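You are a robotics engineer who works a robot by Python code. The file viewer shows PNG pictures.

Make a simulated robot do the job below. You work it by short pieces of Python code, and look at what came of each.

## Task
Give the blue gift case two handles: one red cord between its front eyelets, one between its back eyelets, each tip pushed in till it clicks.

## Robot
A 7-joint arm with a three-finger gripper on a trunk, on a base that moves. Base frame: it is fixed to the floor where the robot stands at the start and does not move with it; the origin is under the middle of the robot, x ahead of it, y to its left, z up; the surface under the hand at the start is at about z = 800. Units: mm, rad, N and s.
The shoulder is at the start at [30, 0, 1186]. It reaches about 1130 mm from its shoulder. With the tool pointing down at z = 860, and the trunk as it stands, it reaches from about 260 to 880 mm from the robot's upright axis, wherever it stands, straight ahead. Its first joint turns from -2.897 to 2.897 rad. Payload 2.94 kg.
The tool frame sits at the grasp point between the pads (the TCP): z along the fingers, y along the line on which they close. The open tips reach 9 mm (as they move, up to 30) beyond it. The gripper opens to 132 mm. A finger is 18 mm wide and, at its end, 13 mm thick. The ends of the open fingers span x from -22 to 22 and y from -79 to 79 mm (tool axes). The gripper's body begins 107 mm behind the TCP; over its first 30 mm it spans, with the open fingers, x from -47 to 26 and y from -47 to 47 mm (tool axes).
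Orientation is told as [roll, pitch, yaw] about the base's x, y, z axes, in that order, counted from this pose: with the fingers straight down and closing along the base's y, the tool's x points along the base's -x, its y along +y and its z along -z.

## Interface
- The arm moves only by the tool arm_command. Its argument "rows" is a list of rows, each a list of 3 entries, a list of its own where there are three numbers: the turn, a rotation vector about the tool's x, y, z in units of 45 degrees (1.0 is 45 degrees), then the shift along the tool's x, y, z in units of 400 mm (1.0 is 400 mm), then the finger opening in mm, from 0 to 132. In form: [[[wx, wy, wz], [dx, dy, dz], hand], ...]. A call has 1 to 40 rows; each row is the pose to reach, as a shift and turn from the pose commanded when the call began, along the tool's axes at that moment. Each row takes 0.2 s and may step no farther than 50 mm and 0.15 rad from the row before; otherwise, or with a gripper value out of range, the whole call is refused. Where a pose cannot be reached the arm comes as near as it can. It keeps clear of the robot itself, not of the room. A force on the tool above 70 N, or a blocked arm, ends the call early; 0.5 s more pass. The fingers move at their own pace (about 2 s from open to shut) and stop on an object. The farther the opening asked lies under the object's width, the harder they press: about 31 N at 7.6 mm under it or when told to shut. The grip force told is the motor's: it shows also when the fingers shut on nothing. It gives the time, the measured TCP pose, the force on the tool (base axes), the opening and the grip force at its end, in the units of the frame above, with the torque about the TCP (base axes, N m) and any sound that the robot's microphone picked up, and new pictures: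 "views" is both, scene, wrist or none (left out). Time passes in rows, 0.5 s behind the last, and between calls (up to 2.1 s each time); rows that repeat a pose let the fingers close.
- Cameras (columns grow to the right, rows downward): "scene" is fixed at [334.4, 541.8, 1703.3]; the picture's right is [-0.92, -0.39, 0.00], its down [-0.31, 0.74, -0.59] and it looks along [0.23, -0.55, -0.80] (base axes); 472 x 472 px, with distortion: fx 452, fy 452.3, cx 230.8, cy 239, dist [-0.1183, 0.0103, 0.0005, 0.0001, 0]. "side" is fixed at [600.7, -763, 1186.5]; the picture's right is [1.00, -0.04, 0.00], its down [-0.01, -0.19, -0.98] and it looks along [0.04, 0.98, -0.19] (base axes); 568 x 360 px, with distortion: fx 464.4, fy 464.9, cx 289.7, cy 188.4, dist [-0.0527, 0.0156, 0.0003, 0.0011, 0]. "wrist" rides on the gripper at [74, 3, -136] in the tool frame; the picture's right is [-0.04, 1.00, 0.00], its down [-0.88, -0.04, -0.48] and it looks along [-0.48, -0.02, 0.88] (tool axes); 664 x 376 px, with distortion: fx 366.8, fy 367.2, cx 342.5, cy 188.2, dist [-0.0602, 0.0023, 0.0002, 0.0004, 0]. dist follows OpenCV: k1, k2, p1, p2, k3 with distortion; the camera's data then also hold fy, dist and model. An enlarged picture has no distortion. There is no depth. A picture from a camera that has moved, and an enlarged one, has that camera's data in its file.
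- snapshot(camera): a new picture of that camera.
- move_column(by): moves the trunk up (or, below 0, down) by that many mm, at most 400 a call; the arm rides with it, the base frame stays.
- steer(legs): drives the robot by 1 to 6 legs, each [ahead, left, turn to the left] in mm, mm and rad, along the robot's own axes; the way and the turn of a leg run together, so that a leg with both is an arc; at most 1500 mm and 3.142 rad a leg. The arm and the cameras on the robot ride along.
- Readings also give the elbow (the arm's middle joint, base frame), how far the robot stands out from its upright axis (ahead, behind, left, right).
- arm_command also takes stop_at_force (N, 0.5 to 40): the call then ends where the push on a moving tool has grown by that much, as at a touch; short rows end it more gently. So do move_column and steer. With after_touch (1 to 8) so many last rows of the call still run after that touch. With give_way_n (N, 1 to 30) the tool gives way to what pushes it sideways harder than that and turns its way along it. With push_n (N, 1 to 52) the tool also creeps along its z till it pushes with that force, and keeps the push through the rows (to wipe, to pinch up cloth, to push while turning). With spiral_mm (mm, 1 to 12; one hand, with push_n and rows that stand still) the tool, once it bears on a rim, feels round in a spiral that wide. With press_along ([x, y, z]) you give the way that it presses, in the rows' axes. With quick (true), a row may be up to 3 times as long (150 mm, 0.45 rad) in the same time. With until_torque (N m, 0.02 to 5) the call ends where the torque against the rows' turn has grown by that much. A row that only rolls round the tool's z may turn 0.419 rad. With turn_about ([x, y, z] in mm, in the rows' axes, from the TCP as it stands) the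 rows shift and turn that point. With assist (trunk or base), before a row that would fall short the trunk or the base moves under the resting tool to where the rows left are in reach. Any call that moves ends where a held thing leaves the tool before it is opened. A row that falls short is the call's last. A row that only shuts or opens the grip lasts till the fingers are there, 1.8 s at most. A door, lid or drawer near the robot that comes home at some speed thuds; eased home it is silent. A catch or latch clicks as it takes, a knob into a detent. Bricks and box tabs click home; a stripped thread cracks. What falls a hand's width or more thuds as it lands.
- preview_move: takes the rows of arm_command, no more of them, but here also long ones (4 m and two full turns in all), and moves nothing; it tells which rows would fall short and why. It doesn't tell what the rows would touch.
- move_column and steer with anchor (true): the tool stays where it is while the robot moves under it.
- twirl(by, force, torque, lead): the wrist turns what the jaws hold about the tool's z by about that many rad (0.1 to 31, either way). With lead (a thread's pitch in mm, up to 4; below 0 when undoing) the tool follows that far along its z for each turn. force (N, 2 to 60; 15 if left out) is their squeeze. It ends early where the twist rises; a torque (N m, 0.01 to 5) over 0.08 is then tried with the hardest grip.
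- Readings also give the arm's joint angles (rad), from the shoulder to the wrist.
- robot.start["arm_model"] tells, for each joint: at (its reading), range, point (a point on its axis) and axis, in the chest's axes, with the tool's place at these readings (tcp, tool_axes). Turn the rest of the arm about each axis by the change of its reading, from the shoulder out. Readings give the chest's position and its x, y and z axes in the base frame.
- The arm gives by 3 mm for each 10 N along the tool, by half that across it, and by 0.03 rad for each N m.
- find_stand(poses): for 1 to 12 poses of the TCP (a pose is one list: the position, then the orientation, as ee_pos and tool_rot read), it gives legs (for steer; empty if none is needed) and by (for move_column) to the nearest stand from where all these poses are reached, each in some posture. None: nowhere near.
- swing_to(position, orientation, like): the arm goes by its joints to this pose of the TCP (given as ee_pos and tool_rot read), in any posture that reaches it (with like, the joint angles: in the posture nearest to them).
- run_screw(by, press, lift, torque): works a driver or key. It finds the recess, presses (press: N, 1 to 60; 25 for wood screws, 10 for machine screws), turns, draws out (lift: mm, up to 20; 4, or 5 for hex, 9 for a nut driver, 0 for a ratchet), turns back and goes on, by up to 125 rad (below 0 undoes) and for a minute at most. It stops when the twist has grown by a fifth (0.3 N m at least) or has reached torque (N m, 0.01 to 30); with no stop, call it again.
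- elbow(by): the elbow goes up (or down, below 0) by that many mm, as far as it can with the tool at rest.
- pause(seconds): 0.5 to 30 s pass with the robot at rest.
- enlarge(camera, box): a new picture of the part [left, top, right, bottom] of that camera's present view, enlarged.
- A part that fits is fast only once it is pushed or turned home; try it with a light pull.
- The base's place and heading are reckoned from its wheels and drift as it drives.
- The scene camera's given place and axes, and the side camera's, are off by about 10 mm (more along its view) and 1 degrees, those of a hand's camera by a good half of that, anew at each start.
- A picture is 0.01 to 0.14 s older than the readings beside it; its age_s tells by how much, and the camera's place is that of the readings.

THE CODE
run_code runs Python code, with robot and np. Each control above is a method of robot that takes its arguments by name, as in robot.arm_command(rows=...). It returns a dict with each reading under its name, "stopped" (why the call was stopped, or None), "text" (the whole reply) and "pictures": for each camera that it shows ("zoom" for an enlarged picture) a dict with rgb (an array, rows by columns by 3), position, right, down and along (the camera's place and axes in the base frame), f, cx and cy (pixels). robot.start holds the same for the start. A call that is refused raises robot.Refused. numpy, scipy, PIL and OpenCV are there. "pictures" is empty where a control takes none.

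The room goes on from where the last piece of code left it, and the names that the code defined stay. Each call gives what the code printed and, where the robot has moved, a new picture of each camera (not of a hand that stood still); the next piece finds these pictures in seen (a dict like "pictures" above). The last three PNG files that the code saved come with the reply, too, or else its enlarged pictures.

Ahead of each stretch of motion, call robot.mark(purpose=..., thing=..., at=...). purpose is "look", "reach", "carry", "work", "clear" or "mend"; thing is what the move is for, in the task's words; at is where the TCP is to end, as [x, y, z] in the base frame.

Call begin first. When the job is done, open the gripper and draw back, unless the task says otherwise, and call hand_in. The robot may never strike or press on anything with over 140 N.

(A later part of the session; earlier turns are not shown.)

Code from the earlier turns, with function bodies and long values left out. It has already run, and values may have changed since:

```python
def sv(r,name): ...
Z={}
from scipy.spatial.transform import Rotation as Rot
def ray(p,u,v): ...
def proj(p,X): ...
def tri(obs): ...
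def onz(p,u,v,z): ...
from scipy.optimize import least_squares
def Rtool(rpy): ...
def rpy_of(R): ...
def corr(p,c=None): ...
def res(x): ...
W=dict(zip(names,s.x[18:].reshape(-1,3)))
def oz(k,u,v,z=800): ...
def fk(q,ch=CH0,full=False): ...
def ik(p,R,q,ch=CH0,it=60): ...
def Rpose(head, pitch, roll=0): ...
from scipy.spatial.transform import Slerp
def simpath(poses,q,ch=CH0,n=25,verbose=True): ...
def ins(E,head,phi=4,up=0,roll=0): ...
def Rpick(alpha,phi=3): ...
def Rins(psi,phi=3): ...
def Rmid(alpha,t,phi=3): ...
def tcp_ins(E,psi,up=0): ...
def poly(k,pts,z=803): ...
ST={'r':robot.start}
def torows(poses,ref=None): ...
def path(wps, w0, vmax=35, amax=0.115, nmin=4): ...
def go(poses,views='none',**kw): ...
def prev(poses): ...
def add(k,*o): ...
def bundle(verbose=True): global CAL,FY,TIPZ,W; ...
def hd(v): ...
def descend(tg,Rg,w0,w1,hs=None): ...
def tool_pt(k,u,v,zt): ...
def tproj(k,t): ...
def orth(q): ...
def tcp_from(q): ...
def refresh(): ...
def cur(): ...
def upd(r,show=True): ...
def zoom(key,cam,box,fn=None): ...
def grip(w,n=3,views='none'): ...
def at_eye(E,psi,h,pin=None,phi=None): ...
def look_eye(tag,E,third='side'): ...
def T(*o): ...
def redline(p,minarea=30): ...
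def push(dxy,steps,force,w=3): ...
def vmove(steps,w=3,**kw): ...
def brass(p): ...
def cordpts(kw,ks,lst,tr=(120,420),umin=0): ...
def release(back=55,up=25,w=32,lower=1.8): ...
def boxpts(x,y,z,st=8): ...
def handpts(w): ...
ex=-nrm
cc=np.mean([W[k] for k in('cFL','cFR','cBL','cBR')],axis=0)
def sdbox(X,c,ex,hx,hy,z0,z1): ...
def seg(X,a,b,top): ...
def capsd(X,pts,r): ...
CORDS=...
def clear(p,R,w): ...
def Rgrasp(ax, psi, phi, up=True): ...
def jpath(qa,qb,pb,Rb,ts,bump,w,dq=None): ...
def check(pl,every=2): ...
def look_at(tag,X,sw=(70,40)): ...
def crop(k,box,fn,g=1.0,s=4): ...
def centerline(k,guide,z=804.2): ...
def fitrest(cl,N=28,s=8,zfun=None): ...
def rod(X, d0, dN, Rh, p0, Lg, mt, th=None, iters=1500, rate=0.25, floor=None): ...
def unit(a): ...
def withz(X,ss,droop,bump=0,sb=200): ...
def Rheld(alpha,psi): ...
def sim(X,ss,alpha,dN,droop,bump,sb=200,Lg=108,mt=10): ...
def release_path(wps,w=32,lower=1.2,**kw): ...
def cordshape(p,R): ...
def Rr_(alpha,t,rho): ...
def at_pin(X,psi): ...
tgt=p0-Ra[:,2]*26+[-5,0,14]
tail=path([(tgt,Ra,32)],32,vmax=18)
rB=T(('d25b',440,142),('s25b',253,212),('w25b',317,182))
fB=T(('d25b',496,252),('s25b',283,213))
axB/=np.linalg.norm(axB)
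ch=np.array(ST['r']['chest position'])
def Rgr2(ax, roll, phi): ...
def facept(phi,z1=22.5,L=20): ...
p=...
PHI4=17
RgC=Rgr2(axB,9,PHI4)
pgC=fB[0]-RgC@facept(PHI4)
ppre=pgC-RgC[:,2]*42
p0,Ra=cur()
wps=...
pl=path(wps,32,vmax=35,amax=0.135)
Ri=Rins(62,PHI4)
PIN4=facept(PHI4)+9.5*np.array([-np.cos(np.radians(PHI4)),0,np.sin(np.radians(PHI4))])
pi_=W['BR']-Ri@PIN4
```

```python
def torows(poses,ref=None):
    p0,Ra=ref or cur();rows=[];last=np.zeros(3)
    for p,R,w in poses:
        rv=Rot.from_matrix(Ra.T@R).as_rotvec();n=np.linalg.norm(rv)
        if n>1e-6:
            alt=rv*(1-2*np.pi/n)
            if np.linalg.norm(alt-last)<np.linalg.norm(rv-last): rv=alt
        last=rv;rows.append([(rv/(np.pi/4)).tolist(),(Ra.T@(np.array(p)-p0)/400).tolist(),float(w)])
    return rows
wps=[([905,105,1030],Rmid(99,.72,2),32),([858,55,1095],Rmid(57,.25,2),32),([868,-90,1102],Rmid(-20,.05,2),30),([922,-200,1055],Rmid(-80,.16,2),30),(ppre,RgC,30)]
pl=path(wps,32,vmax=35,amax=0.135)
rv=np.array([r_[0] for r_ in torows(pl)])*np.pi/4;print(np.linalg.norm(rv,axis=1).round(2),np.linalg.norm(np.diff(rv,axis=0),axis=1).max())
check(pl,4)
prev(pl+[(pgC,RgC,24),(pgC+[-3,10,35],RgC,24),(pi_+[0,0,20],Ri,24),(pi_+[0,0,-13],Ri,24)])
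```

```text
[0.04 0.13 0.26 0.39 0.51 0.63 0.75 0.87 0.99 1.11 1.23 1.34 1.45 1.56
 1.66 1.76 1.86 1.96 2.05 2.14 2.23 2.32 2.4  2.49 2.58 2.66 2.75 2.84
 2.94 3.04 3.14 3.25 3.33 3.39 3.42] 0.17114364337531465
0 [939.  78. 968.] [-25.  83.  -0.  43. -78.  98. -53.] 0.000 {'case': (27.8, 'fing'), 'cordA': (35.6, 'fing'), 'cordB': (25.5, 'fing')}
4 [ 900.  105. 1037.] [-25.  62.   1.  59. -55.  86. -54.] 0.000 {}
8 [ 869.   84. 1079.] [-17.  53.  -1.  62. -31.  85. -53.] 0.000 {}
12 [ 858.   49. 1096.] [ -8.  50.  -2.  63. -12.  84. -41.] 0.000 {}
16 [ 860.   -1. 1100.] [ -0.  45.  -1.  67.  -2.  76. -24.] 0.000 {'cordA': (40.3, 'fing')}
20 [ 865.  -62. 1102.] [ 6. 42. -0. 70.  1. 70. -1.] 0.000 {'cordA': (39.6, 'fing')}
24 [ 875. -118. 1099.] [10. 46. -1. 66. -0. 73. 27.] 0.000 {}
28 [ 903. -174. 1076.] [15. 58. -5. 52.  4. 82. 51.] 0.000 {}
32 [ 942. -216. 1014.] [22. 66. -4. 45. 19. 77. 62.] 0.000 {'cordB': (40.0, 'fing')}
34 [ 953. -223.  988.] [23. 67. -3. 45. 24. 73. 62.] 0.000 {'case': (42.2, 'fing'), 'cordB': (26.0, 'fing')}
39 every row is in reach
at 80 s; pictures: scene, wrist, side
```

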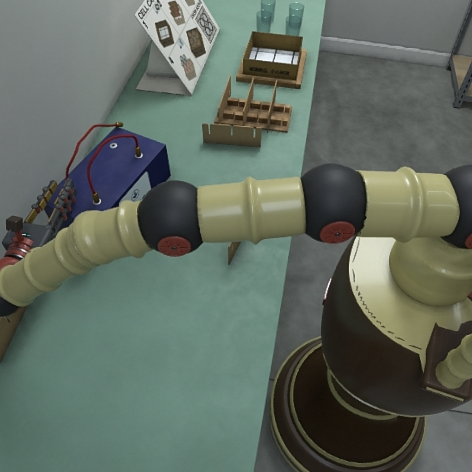

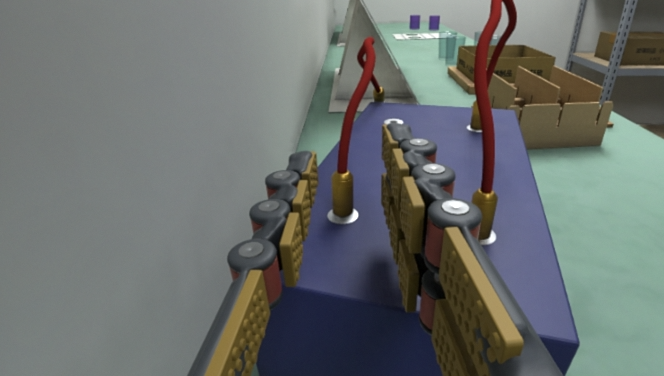

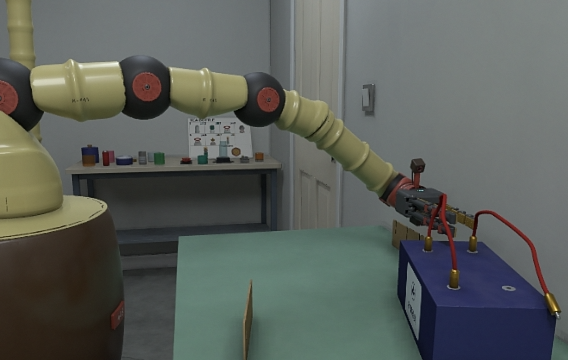

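```python
for am in(0.115,0.118,0.121,0.125,0.135):
    pl=path(wps,32,vmax=35,amax=am)
    if len(pl)<=40: break
print(len(pl))
robot.mark(purpose='reach',thing='second tip of the second red cord',at=pgC.tolist())
r=go(pl)
look_at('26',(fB[0]+rB[0])/2)
p,R=cur();print(p,ppre)
for k in 'wds': print(k,[proj(corr(Z[k+'26']),X) for X in(rB[0],fB[0])])
```

```text
40
{'stopped': None, 'time_s': 88.9, 'ee_pos': [950.1, -226.1, 988.5], 'tool_rot': [0.133, 0.379, -1.593], 'contact_force': [0.0, -0.1, 0.0], 'wrist_torque': [-0.01, 0.01, 0.0], 'width': 30.1, 'grip_force': 0.2} q [23. 63.  0. 46. 24. 72. 61.]
["joints allow a turn about the tool's z of: [1.92, -4.014]"]
Traceback (most recent call last):
  File "code66", line 8, in <module>
    look_at('26',(fB[0]+rB[0])/2)
    ~~~~~~~^^^^^^^^^^^^^^^^^^^^^^
  File "code36", line 8, in look_at
    zoom('d'+tag,'side',[u-47,v-30,u+48,v+30],'b.png')
    ~~~~^^^^^^^^^^^^^^^^^^^^^^^^^^^^^^^^^^^^^^^^^^^^^^
  File "code19", line 17, in zoom
    r=robot.enlarge(camera=cam,box=[int(round(x)) for x in box]);p=r['pictures']['zoom'];p['cam']=cam
Refused: 599 is not a number from 0 to 568
at 89 s; pictures: scene, wrist, side, a.png
```

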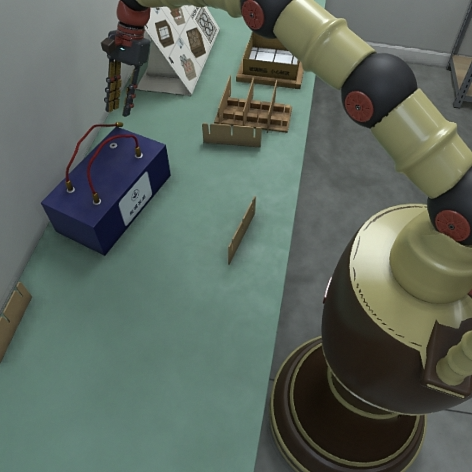

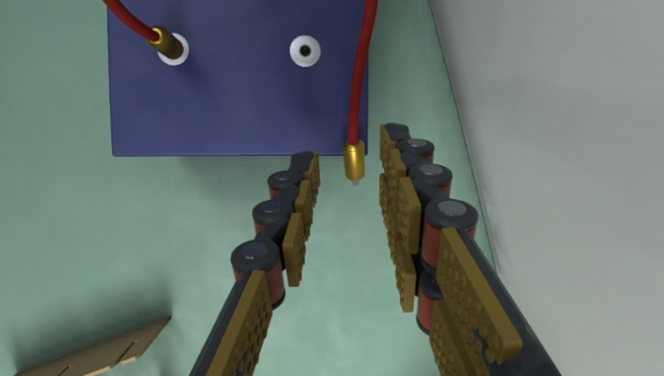

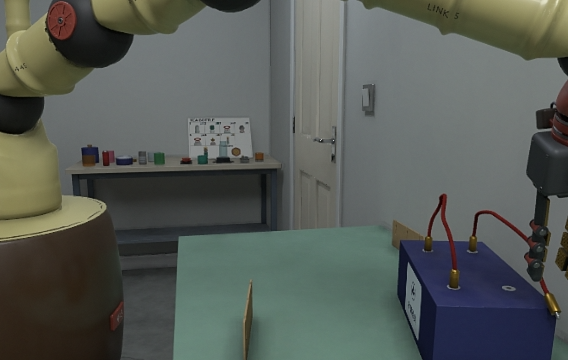

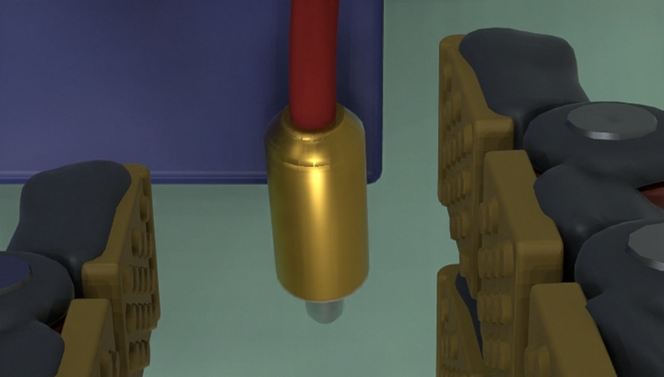

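```python
zoom('d26','side',[473,270,568,330],'b.png')
zoom('s26','scene',[75,90,154,169],'c.png')
zoom('w26e','wrist',[250,20,361,83],'a.png')
p,R=cur();print(p,ppre)
for k in 'wds': print(k,[proj(corr(Z[k+'26']),X) for X in(rB[0],fB[0])])
```

```text
[ 948.03 -224.93  987.76] [ 952.62 -223.26  988.35]
w [array([327.63, 104.98]), array([330.92, 267.33])]
d [array([440.53, 143.06]), array([492.2 , 254.66])]
s [array([251.37, 211.21]), array([281.52, 211.29])]
at 89 s; pictures: b.png, c.png, a.png
```

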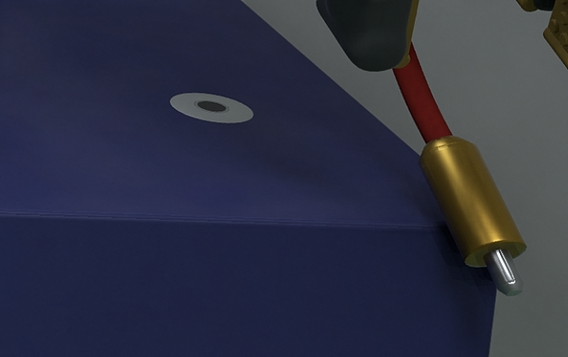

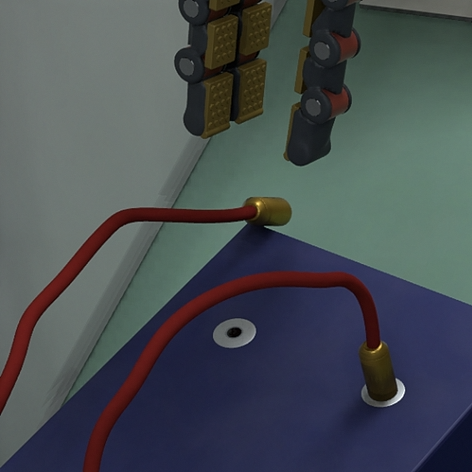

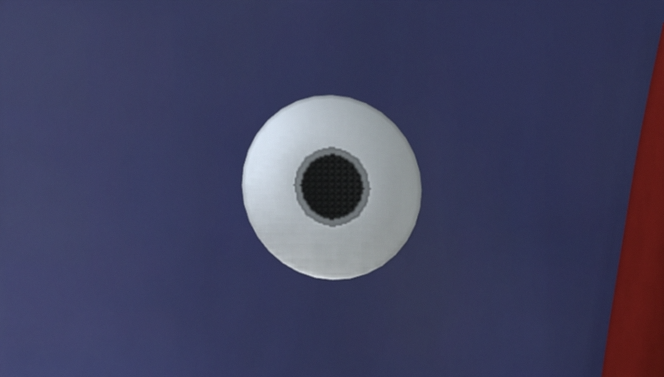

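```python
r3=T(('w26',314,117),('d26',440,142),('s26',253,212));f3=T(('w26',322.5,275),('d26',496,252),('s26',283,213));p3=T(('w26',324,320),('d26',514,289))
print(r3,f3,p3)
print('BR',T(('w26e',332,187),('d26',212,106),('s26',234,332.5)),T(('d26',212,106),('s26',234,332.5)),W['BR'])
r3w=T(('w26',314,117),('d26',440,142));f3w=T(('w26',322.5,275),('d26',496,252));print(r3w,f3w)
p,R=cur();print([R.T@(x[0]-p) for x in(r3w,f3w,p3)],facept(PHI4))
ax3=p3[0]-r3w[0];print(np.linalg.norm(ax3));ax3/=np.linalg.norm(ax3);print(ax3,np.degrees(np.arcsin(ax3@R[:,2])))
for t in([9,-15,28.4],[-9,-15,28.4],[22,15,28.4],[4,15,28.4],[-22,15,28.4]): print(t,tproj('w26',t),tproj('d26',t),tproj('s26',t))
```

```text
(array([ 960.09, -200.97,  931.11]), [1.0, 0.6, 0.8]) (array([ 961.38, -222.05,  914.2 ]), [0.8, 1.2, 1.0]) (array([ 961.51, -229.43,  909.9 ]), [0.8, 0.8])
BR (array([ 938.76, -143.  ,  915.29]), [1.6, 0.7, 1.4]) (array([ 939.49, -141.76,  915.34]), [0.1, 0.1]) [ 939.28 -141.64  914.97]
(array([ 959.56, -201.78,  931.96]), [0.4, 0.4]) (array([ 961.12, -222.75,  915.33]), [0.7, 0.7])
[array([ 1.06,  2.96, 61.42]), array([-24.54,   3.92,  69.31]), array([-32.75,   4.1 ,  71.93])] [-25.63   0.    28.35]
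35.42092928489275
[ 0.05 -0.78 -0.62] 17.26836979063359
[9, -15, 28.4] [148.54 165.76] [364.24  18.21] [288.2  159.93]
[-9, -15, 28.4] [159.72 319.35] [402.43  75.4 ] [310.82 149.48]
[22, 15, 28.4] [439.27  35.82] [473.08 -34.7 ] [213.32 141.88]
[4, 15, 28.4] [437.24 201.32] [513.47  20.24] [236.99 131.61]
[-22, 15, 28.4] [434.63 414.73] [575.62 104.79] [270.16 117.23]
at 89 s; pictures: none, as the robot has not moved
```

```python
BRf=T(('d26',212,106),('s26',234,332.5))[0];W['BR']=BRf.copy()
pc0,Rc=cur()
def res(x):
    d=x[:3];X={'r':x[3:6],'f':x[6:9]};r=[]
    def wq(k):
        q=corr(Z[k]);q['position']=q['position']+d;return q
    r+=list((proj(wq('w26e'),BRf)-[332,187])/8)
    r+=list((proj(wq('w26'),X['r'])-[314,117])/4)+list((proj(wq('w26'),X['f'])-[322.5,275])/4)
    r+=list((proj(corr(Z['d26']),X['r'])-[440,142])/3)+list((proj(corr(Z['d26']),X['f'])-[496,252])/3)
    r+=list((proj(corr(Z['s26']),X['r'])-[253,212])/2)+list((proj(corr(Z['s26']),X['f'])-[283,213])/3)
    for k,t,uv in(('s26',[9,-15,28.4],(287,158)),('s26',[22,15,28.4],(206,137)),('s26',[4,15,28.4],(230,127)),('d26',[-9,-15,28.4],(405,69))):
        r+=list((proj(corr(Z[k]),pc0+d+Rc@np.array(t))-uv)/3)
    return np.array(r+list((d-[1,-.6,.35])/1.5))
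s=least_squares(res,np.r_[0,0,0,r3[0],f3[0]]);d=s.x[:3];r4=s.x[3:6];f4=s.x[6:9];print(s.cost,d,r4,f4,np.linalg.norm(f4-r4))
ST['pose']=(pc0+d,Rc);p,R=cur();print(R.T@(r4-p),R.T@(f4-p))
ax4=(f4-r4)/np.linalg.norm(f4-r4);ax4=(ax4+ax3)/np.linalg.norm(ax4+ax3)
RgC=Rgr2(ax4,8,PHI4);pgC=f4-RgC@facept(PHI4,22.8,20.2);print(pgC,np.degrees(Rot.from_matrix(R.T@RgC).as_rotvec()),clear(pgC,RgC,24))
out=[]
for h in(36,31,26,21,16,11,7,4,2,.8,0):
    f=min(1,(41-h)/22);f=f*f*(3-2*f)
    a_=pgC-RgC[:,2]*41;out.append((pgC-RgC[:,2]*h+(p-a_)*(1-f),Slerp([0,1],Rot.from_matrix([R,RgC]))(f).as_matrix(),24))
prev(out)
robot.mark(purpose='reach',thing='second tip of the second red cord',at=pgC.tolist())
r=go(out,stop_at_force=3)
zoom('w27','wrist',[280,160,420,240],'a.png')
zoom('d27','side',[473,270,568,330],'b.png')
zoom('s27','scene',[75,90,154,169],'c.png')
p,R=cur();print(p,R.T@(r4-p),R.T@(f4-p))
```

```text
5.645948020104335 [1.41 1.12 1.5 ] [ 960.85 -200.4   931.06] [ 962.34 -221.55  914.41] 26.960073143972146
[ 0.41  2.54 63.71] [-25.37   3.43  71.54]
[ 958.61 -208.06  950.39] [ 1.85  0.05 -2.52] {'case': (2.7, 'fing'), 'cordB': (4.4, 'fing')}
11 every row is in reach
{'stopped': None, 'time_s': 91.5, 'ee_pos': [960.7, -209.7, 949.4], 'tool_rot': [0.117, 0.372, -1.54], 'contact_force': [-0.4, 0.1, -0.4], 'wrist_torque': [0.01, -0.02, 0.04], 'width': 24.6, 'grip_force': 0.0} q [22. 68.  0. 42. 23. 72. 60.]
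["joints allow a turn about the tool's z of: [1.92, -4.014]"]
[ 957.42 -210.15  949.12] [ 2.35  1.35 20.63] [-23.47   1.33  28.39]
at 92 s; pictures: scene, wrist, side, a.png, b.png, c.png
```

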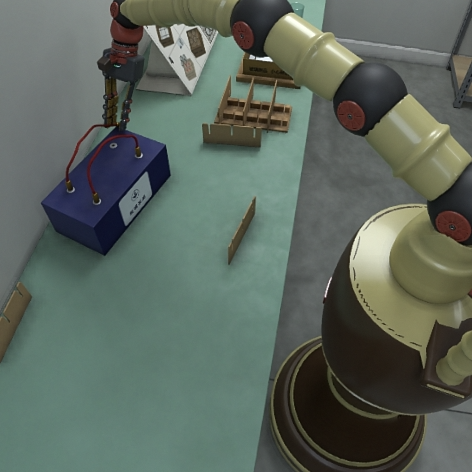

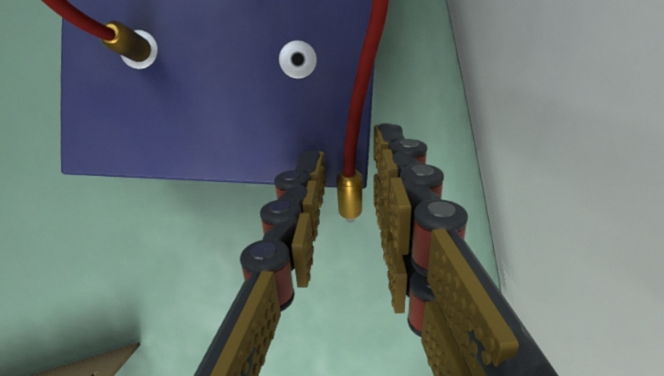

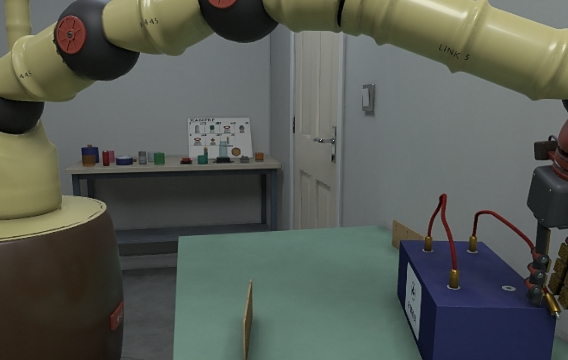

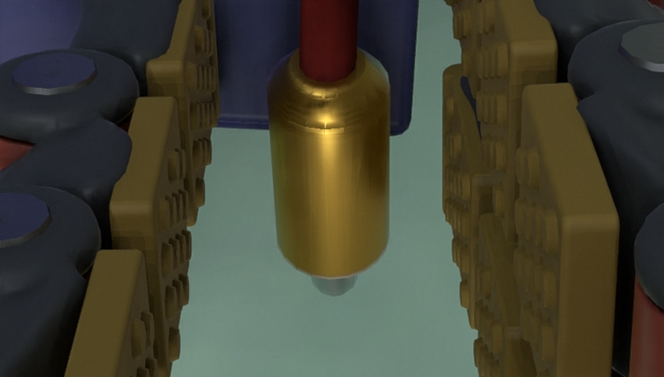

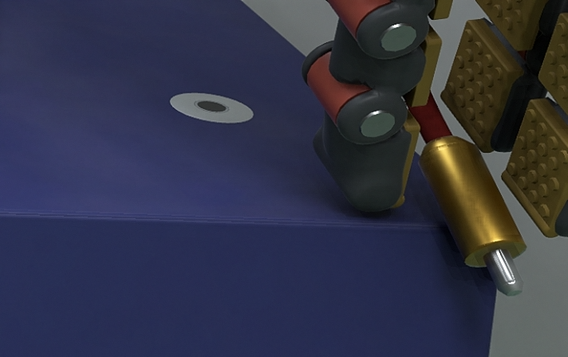

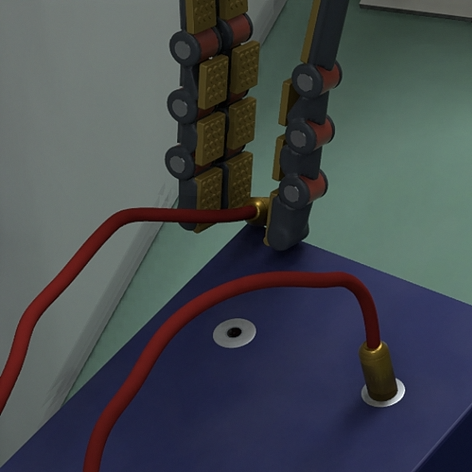

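```python
pc0,Rc=cur();HW=12.3
def res(x):
    d=x[:3];X={'r':x[3:6],'f':x[6:9]};r=[]
    def wq(k):
        q=corr(Z[k]);q['position']=q['position']+d;return q
    r+=list((proj(wq('w27'),X['r'])-[328,66])/4)+list((proj(wq('w27'),X['f'])-[332,243])/4)
    r+=list((proj(corr(Z['d27']),X['r'])-[440,142])/3)+list((proj(corr(Z['d27']),X['f'])-[496,252])/3)
    r+=list((proj(corr(Z['s26']),X['r'])-[253,212])/3)+list((proj(corr(Z['s26']),X['f'])-[283,213])/4)
    for k,t,uv in(('s27',[9,-HW,28.1],(264,246)),('d27',[4,HW,28.1],(485,154)),('d27',[-22,HW,28.1],(548,240)),('d27',[-4,HW,28.1],(501,175)),('d27',[-9,-HW,28.1],(403,207))):
        r+=list((proj(corr(Z[k]),pc0+d+Rc@np.array(t))-uv)/3)
    return np.array(r+list((d-[1.6,.2,.15])/1.5))
s=least_squares(res,np.r_[0,0,0,r4,f4]);d=s.x[:3];r5=s.x[3:6];f5=s.x[6:9];print(s.cost,d,r5,f5)
p=pc0+d;print(Rc.T@(r5-p),Rc.T@(f5-p))
```

```text
5.000621580082188 [2.1  1.4  0.03] [ 961.26 -200.58  931.21] [ 962.65 -221.77  914.62]
[ 0.97 -0.3  19.76] [-24.86  -0.39  27.45]
at 92 s; pictures: none, as the robot has not moved
```

```python
sh=[0.8/400,-0.3/400,0]
r=upd(robot.arm_command(rows=[[[0,0,0],sh,24],[[0,0,0],sh,3],[[0,0,0],sh,3]],views='none'))
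zoom('w28','wrist',[280,160,420,240],'a.png')
zoom('d28','side',[473,270,568,330],'b.png')
PHI=17.0;PIN=np.array([-35.0,0,30.5])
p0,Ra=cur()
def rot_about(Ra,Rb,f): return Slerp([0,1],Rot.from_matrix([Ra,Rb]))(f).as_matrix()
pe,Re,_=at_pin(W['BR']+[0,0,8],62)
def pinpose(X,R): return np.array(X,float)-R@PIN,R,3
wps=[pinpose(p0+Ra@PIN+[-1,2,22],rot_about(Ra,Re,.12)),pinpose([952,-190,942],rot_about(Ra,Re,.55)),pinpose(W['BR']+[2,-8,20],rot_about(Ra,Re,.95)),(pe,Re,3)]
pl=path(wps,3,vmax=14,amax=0.07)
CB_=CORDS.pop('B');check(pl,3);prev(pl)
print([round(float(sdbox((p+R@PIN)[None],cc,ex,80,150,790,915.3)[0]),1) for p,R,w in pl])
```

```text
{'stopped': None, 'time_s': 92.8, 'ee_pos': [959.4, -209.4, 950.3], 'tool_rot': [0.117, 0.372, -1.54], 'contact_force': [-0.1, -0.5, -0.4], 'wrist_torque': [0.02, 0.0, 0.01], 'width': 12.8, 'grip_force': 27.8} q [22. 68.  0. 42. 23. 73. 60.]
['mean force: [-0.32, 0.01, -0.54]', "joints allow a turn about the tool's z of: [1.92, -4.014]"]
0 [ 958. -210.  955.] [22. 70. -0. 41. 24. 74. 61.] 0.000 {'case': (7.9, 'fing')}
3 [ 956. -210.  978.] [24. 70. -1. 41. 33. 77. 60.] 0.000 {'case': (28.7, 'fing')}
6 [ 952. -200.  986.] [26. 68.  1. 45. 43. 77. 59.] 0.000 {'case': (36.0, 'fing')}
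9 [ 946. -187.  988.] [28. 66.  4. 49. 54. 77. 56.] 0.000 {'case': (38.8, 'fing')}
12 [ 939. -176.  985.] [30. 65.  7. 53. 66. 79. 53.] 0.000 {'case': (37.5, 'fing')}
15 [ 932. -163.  976.] [30. 65. 10. 57. 74. 80. 49.] 0.000 {'case': (30.7, 'fing')}
17 [ 931. -158.  966.] [30. 65. 10. 57. 76. 80. 48.] 0.000 {'case': (21.1, 'fing')}
18 every row is in reach
[20.9, 21.9, 24.4, 24.2, 23.8, 24.0, 25.2, 26.2, 26.7, 26.7, 26.3, 25.7, 24.7, 23.1, 21.1, 17.6, 11.3, 8.0]
at 93 s; pictures: scene, wrist, side, a.png, b.png
```

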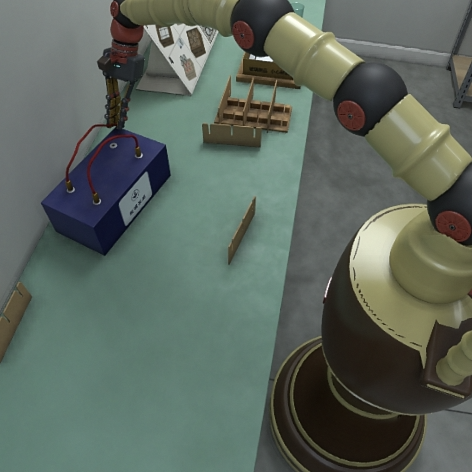

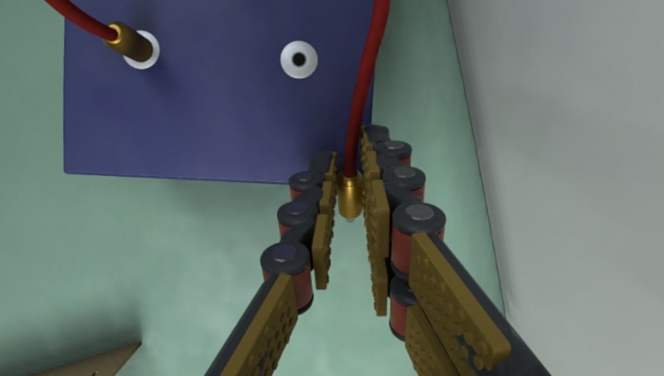

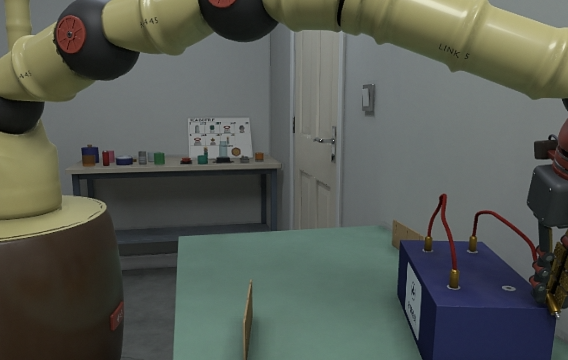

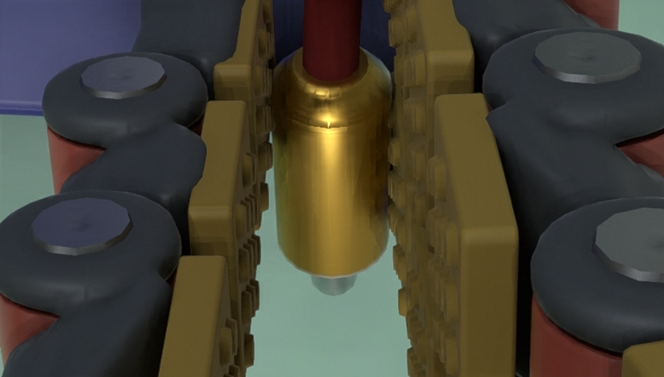

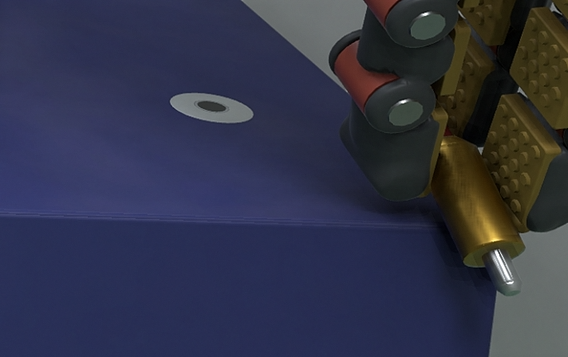

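```python
robot.mark(purpose='carry',thing='second tip of the second red cord to the back right eyelet',at=pe.tolist())
r=go(pl)
look_eye('29','BR')
```

```text
{'stopped': None, 'time_s': 97.6, 'ee_pos': [931.0, -156.7, 966.4], 'tool_rot': [0.022, 1.272, -2.034], 'contact_force': [0.2, -0.5, -1.8], 'wrist_torque': [-0.03, -0.02, 0.01], 'width': 12.8, 'grip_force': 26.9} q [30. 64. 11. 58. 76. 80. 47.]
["joints allow a turn about the tool's z of: [2.094, -3.84]"]
tcp [ 929.15 -155.75  965.2 ] pin-eye [-1.37  2.62  7.44]
w eye [326.47 256.69] pin [298.84 192.9 ]
d eye [278.22 247.54] pin [270.26 215.27]
s eye [238.33 244.6 ] pin [234.18 236.48]
at 98 s; pictures: scene, wrist, side, a.png, b.png, c.png
```

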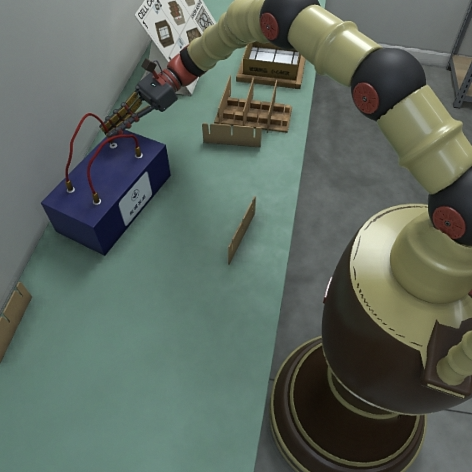

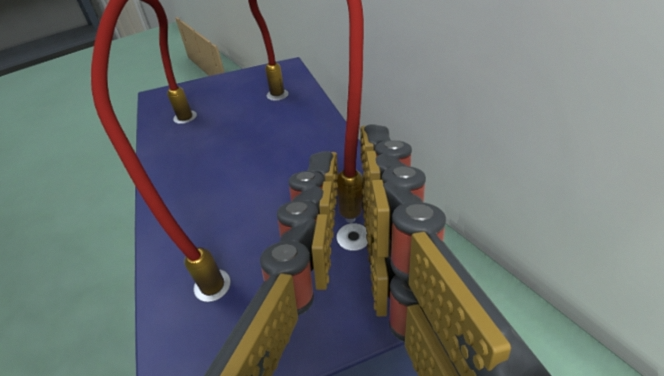

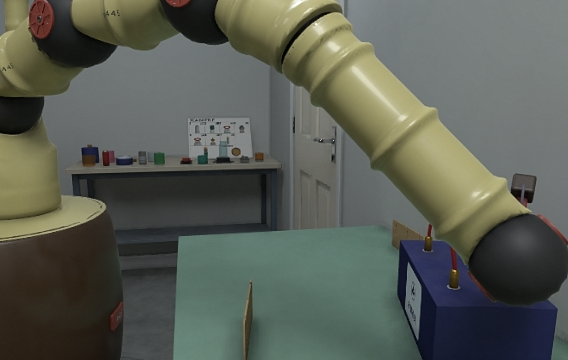

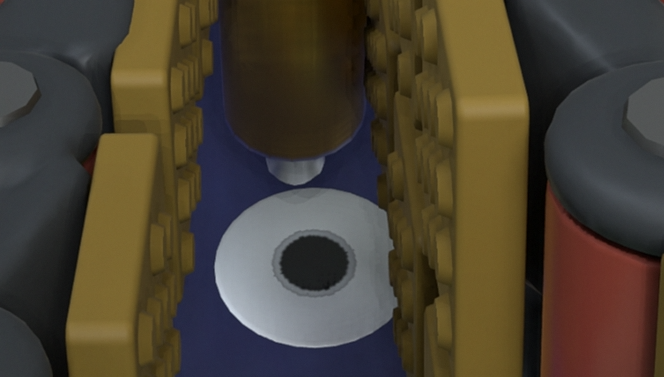

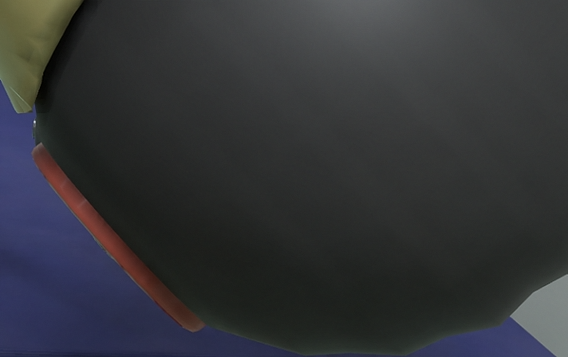

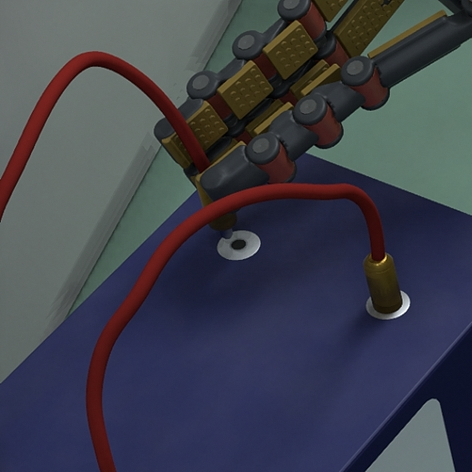

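```python
crop('s29',(200,205,270,270),'a.png',2.0,11);crop('w29',(210,110,400,350),'b.png',1.4,3)
```

```text
at 98 s; pictures: a.png, b.png
```

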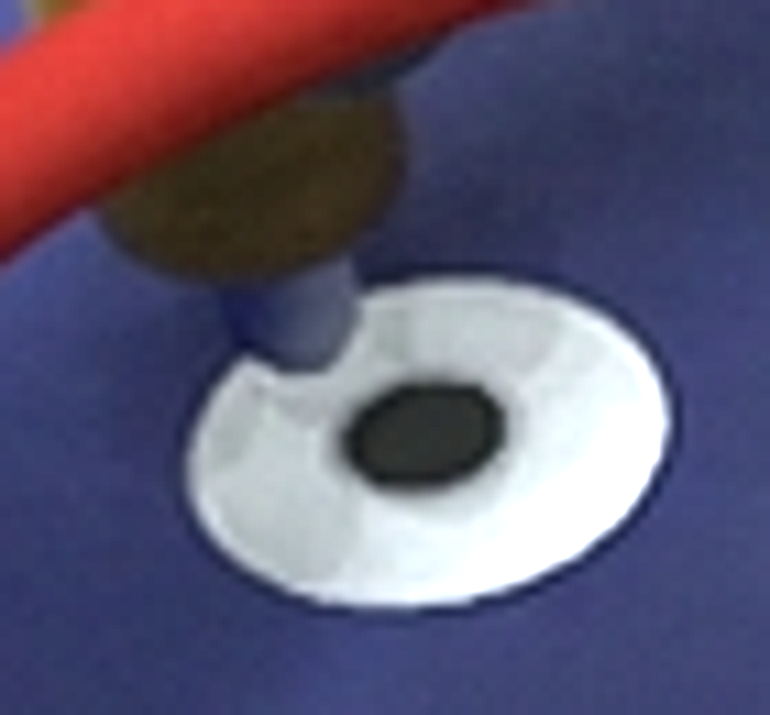

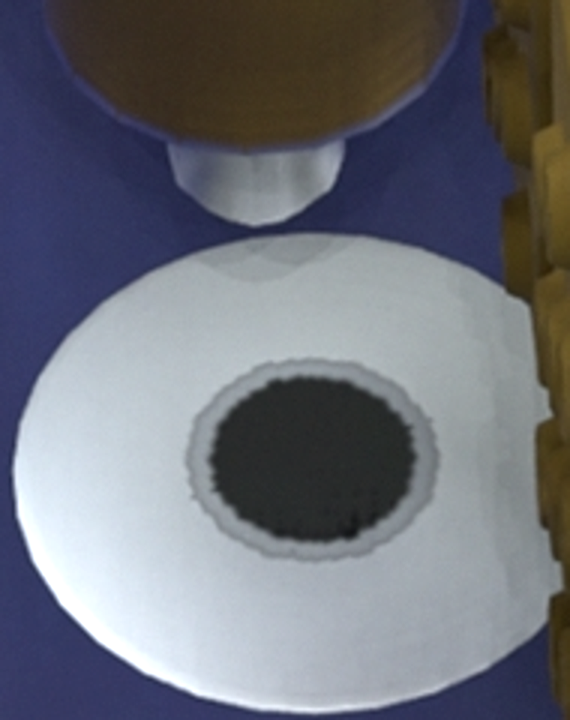

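```python
e,ee=T(('w29',314.3,262.5),('s29',238.0,244.1));pt,pe_=T(('w29',295.5,174),('s29',227.2,236.1));print(e,ee,pt,pe_,pt-e)
p,R=cur();print(R.T@(pt-p))
d=pt-e;tg=p-d+[0,0,2.5]
pl=[(p+(tg-p)*np.array([f,f,g]),R,3) for f,g in((.35,.2),(.75,.55),(.97,.87),(1,1))]
robot.mark(purpose='carry',thing='second tip of the second red cord to the back right eyelet',at=tg.tolist())
r=go(pl)
look_eye('30','BR')
crop('s30',(200,205,270,270),'b.png',2.0,11)
```

```text
[ 938.76 -141.63  915.63] [0.7, 0.7] [ 939.41 -137.25  923.71] [0.8, 0.8] [0.65 4.38 8.08]
[-33.45   0.26  32.4 ]
{'stopped': None, 'time_s': 98.4, 'ee_pos': [930.7, -160.4, 960.3], 'tool_rot': [0.02, 1.271, -2.038], 'contact_force': [0.2, 0.2, -0.1], 'wrist_torque': [-0.02, -0.02, 0.0], 'width': 12.8, 'grip_force': 27.2} q [31. 65. 11. 57. 76. 80. 47.]
["joints allow a turn about the tool's z of: [2.094, -3.84]"]
tcp [ 929.41 -161.01  959.85] pin-eye [-1.15 -2.72  2.06]
w eye [331.88 254.3 ] pin [334.8  264.85]
d eye [278.22 247.54] pin [279.95 244.15]
s eye [238.33 244.6 ] pin [242.73 237.8 ]
at 98 s; pictures: scene, wrist, side, a.png, c.png, b.png
```

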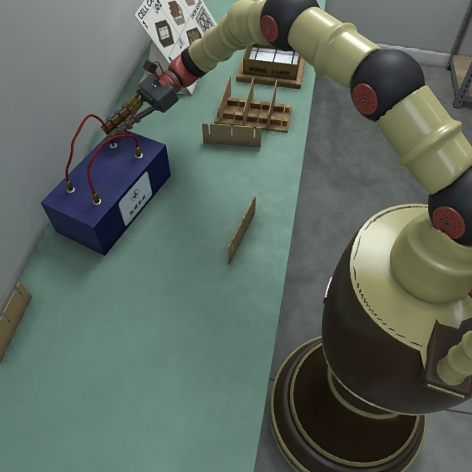

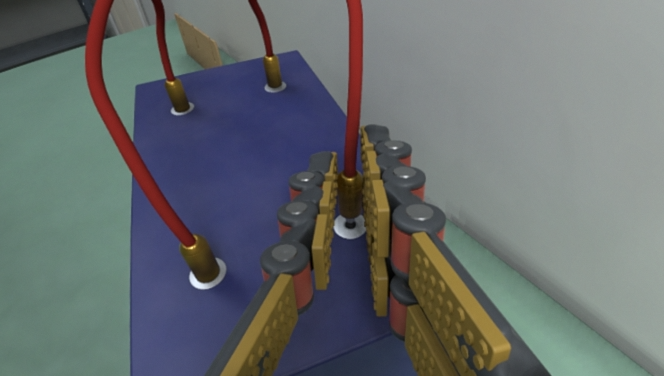

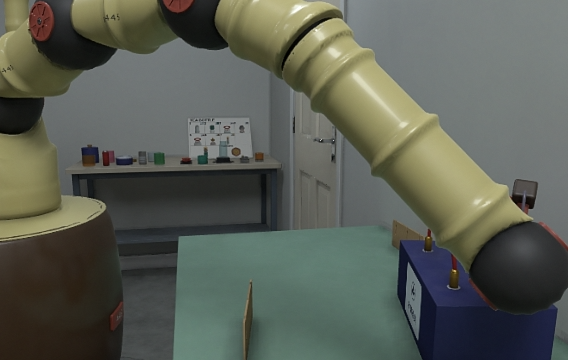

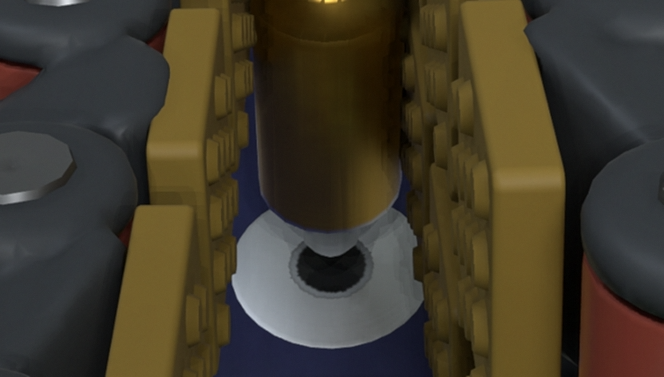

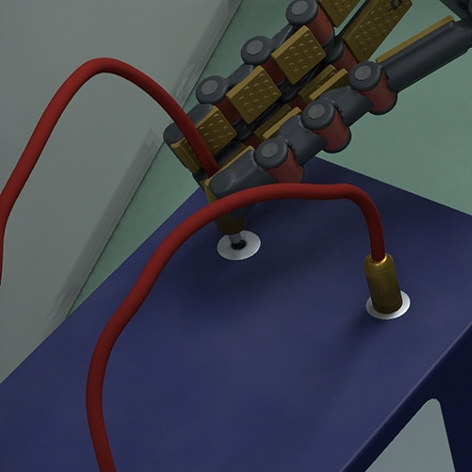

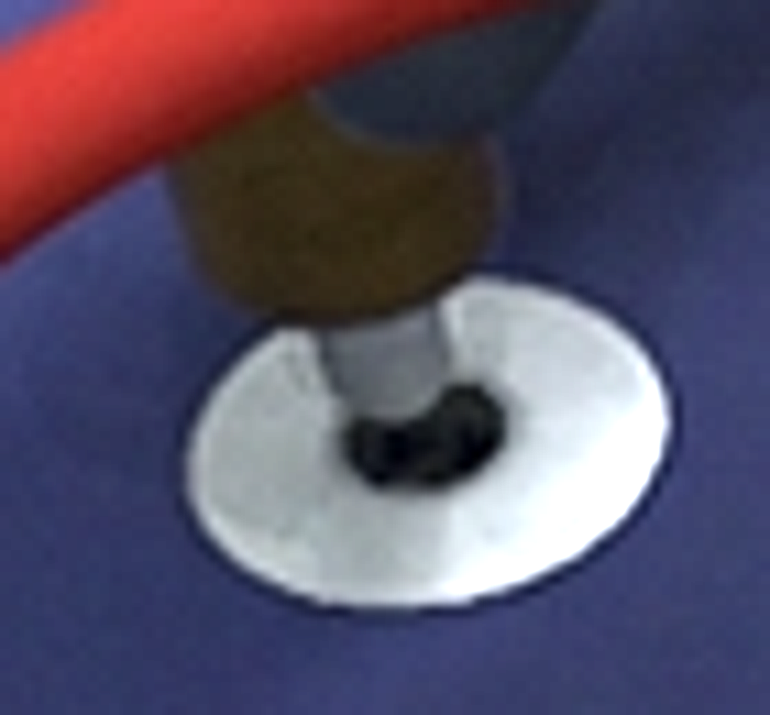

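```python
e,ee=T(('w30',331,264.5),('s30',238.0,244.1));pt,pe_=T(('w30',331,246.5),('s30',235.4,240.7));print(e,ee,pt,pe_,pt-e)
d=pt-e;p,R=cur();h=d[2]
assert np.linalg.norm(d[:2])<1.5
robot.mark(purpose='work',thing='push the last tip into the back right eyelet',at=(p-d+[0,0,-9.3]).tolist())
steps=[0.6]+list(h+np.array([-.3,1.2,2.7,4.2,5.6,6.8,7.9,8.9,9.9,10.9,11.9,12.8,13.5]))
r=push(-d[:2],steps,20)
look_eye('31','BR')
```

```text
[ 939.5  -142.24  914.95] [0.5, 0.5] [ 939.87 -141.82  917.09] [0.6, 0.6] [0.37 0.42 2.14]
{'stopped': None, 'time_s': 101.4, 'ee_pos': [930.2, -161.7, 948.1], 'tool_rot': [0.026, 1.276, -2.031], 'contact_force': [-1.2, 0.5, 7.7], 'wrist_torque': [0.13, -0.04, 0.0], 'width': 12.8, 'grip_force': 26.3} q [31. 67.  9. 57. 76. 80. 47.]
["joints allow a turn about the tool's z of: [2.094, -3.84]", 'heard: snap']
tcp [ 930.22 -159.52  947.58] pin-eye [ -0.08  -1.   -10.07]
w eye [328.51 262.03] pin [334.52 342.5 ]
d eye [278.22 247.54] pin [276.2  287.22]
s eye [238.33 244.6 ] pin [244.68 260.24]
at 101 s; pictures: scene, wrist, side, a.png, b.png, c.png
```

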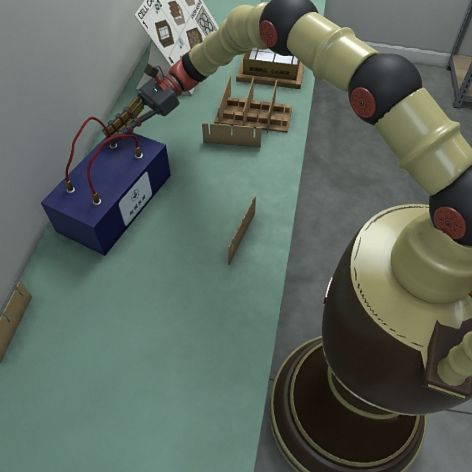

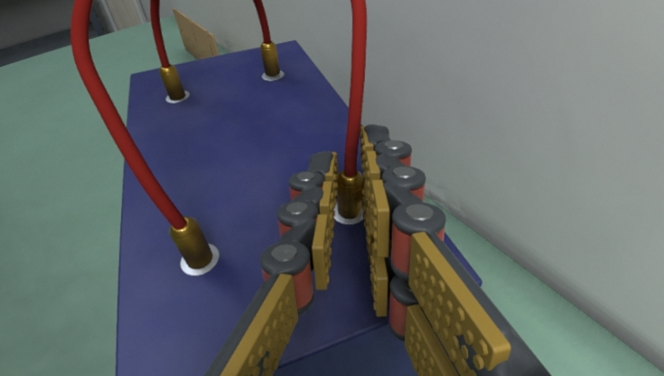

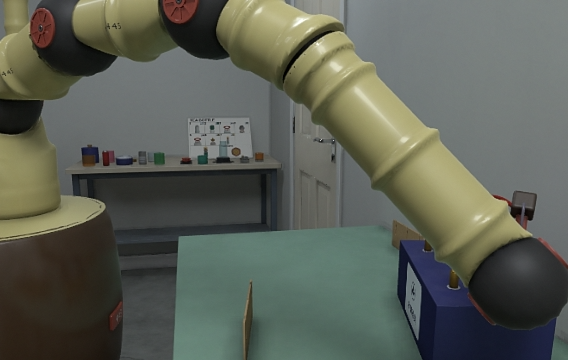

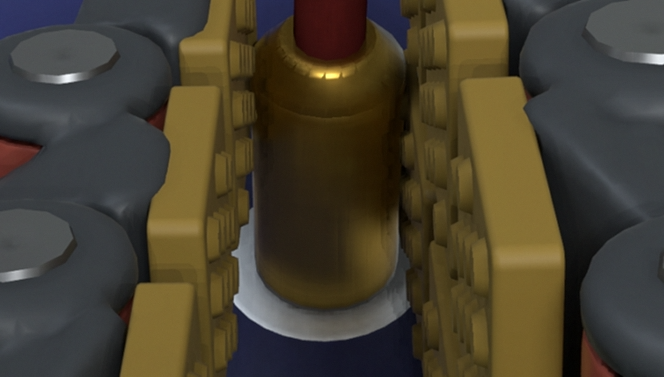

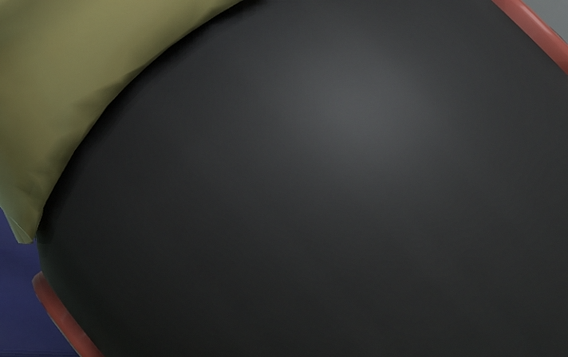

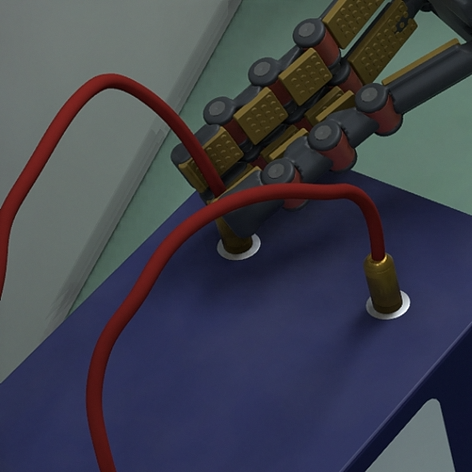

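```python
p,R=cur()
robot.mark(purpose='work',thing='light pull on the tip in the back right eyelet',at=(p+[0,0,1]).tolist())
r=vmove([2,4,5.4,6.3,6.3,6.3])
look_eye('32','BR')
```

```text
{'stopped': None, 'time_s': 102.7, 'ee_pos': [930.3, -161.3, 948.3], 'tool_rot': [0.025, 1.267, -2.032], 'contact_force': [1.5, -0.4, -5.3], 'wrist_torque': [-0.15, -0.05, -0.05], 'width': 12.8, 'grip_force': 27.2} q [31. 66. 10. 58. 76. 80. 46.]
['mean force: [1.62, -0.99, -4.64]', "joints allow a turn about the tool's z of: [2.094, -3.84]"]
tcp [ 930.64 -160.61  948.  ] pin-eye [ 0.18 -2.48 -9.84]
w eye [330.3  260.94] pin [346.84 348.82]
d eye [278.22 247.54] pin [280.3 288.8]
s eye [238.33 244.6 ] pin [245.78 257.55]
at 103 s; pictures: scene, wrist, side, a.png, b.png, c.png
```

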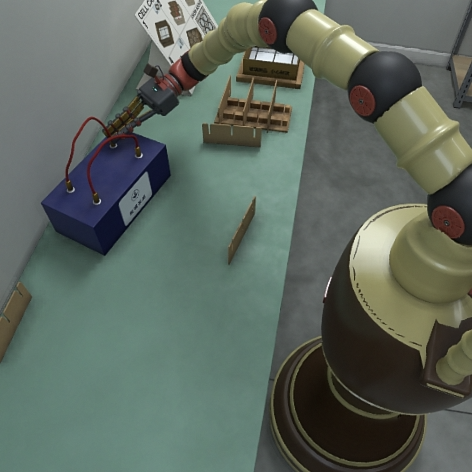

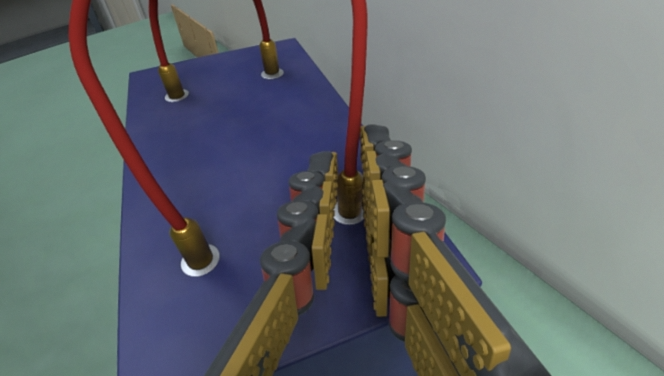

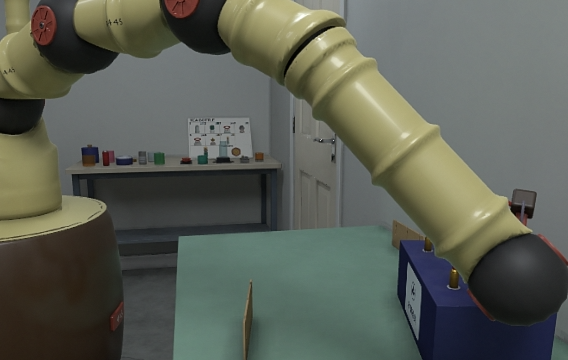

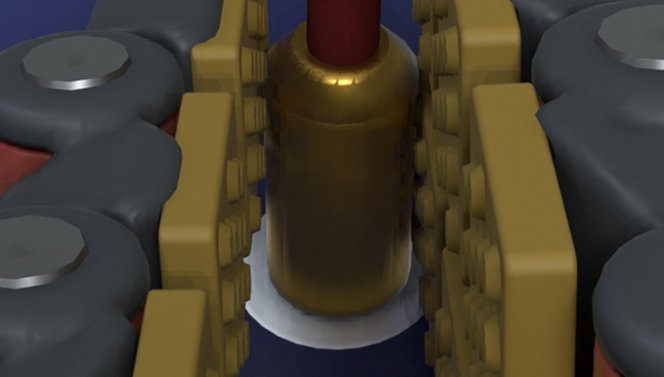

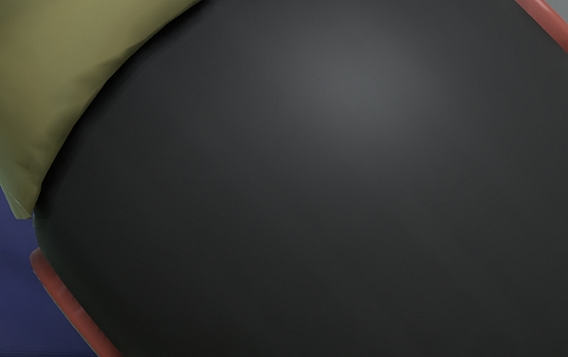

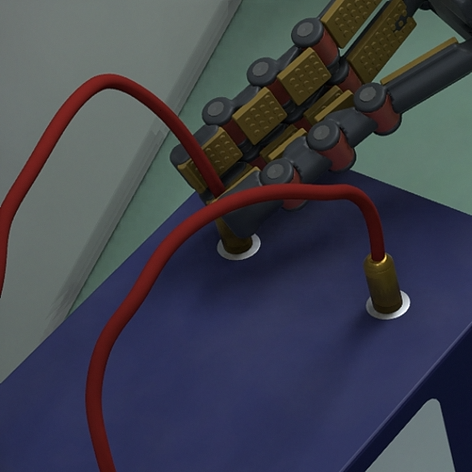

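```python
CORDS['B']=[W['BL'],W['BL']+[0,0,45],[955,0,1005],[955,-50,1030],[950,-100,1025],W['BR']+[0,5,55],W['BR']]
p0,Ra=cur();p0=p0-[0,0,1.6]
Rend=Rins(58,32)
pl=release_path([(p0-Ra[:,2]*36+[0,0,4],Ra,34),([885,-225,1020],rot_about(Ra,Rend,.4),60),([825,-245,1095],Rend,110)],lower=1.6,vmax=26)
check(pl);prev(pl)
robot.mark(purpose='clear',thing='blue gift case with both handles',at=[825,-245,1095])
r=go(pl)
r=upd(robot.pause(seconds=1.0))
zoom('dF','side',[380,180,568,310],'a.png')
zoom('sF','scene',[30,95,180,245],'b.png')
zoom('dF2','side',[415,225,530,300],'c.png')
```

```text
0 [ 931. -161.  946.] [30. 67. 10. 57. 76. 80. 47.] 0.000 {'case': (1.7, 'fing'), 'cordA': (38.2, 'fing'), 'cordB': (10.7, 'fing')}
2 [ 931. -161.  946.] [30. 67. 10. 57. 76. 80. 47.] 0.000 {'case': (1.7, 'fing'), 'cordA': (38.2, 'fing'), 'cordB': (10.7, 'fing')}
4 [ 921. -180.  954.] [32. 67.  9. 57. 75. 81. 47.] 0.000 {'case': (9.4, 'fing'), 'cordA': (39.2, 'fing'), 'cordB': (17.6, 'fing')}
6 [ 903. -207.  981.] [34. 63.  9. 59. 72. 81. 48.] 0.000 {'case': (35.8, 'fing'), 'cordA': (41.5, 'fing')}
8 [ 886. -225. 1019.] [35. 57. 10. 64. 69. 79. 50.] 0.000 {}
10 [ 862. -236. 1053.] [37. 50. 10. 69. 65. 77. 52.] 0.000 {}
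12 [ 837. -243. 1083.] [38. 44. 10. 74. 62. 76. 53.] 0.000 {}
14 [ 825. -245. 1095.] [38. 42. 10. 76. 61. 75. 54.] 0.000 {}
15 every row is in reach
{'stopped': None, 'time_s': 106.1, 'ee_pos': [824.1, -245.8, 1097.7], 'tool_rot': [-0.006, 1.012, -2.135], 'contact_force': [0.1, 0.1, -0.8], 'wrist_torque': [-0.03, 0.04, -0.01], 'width': 109.3, 'grip_force': 0.0} q [39. 41. 10. 76. 61. 76. 54.]
["joints allow a turn about the tool's z of: [1.92, -4.014]"]
{'stopped': None, 'time_s': 107.1, 'ee_pos': [823.9, -245.5, 1097.4], 'tool_rot': [-0.009, 1.014, -2.137], 'contact_force': [-0.7, 0.1, 0.5], 'wrist_torque': [-0.01, 0.01, -0.04], 'width': 109.3, 'grip_force': 0.1} q [39. 41. 10. 76. 61. 76. 54.]
['mean force: [-0.1, 0.12, 0.02]']
at 107 s; pictures: scene, wrist, side, a.png, b.png, c.png
```

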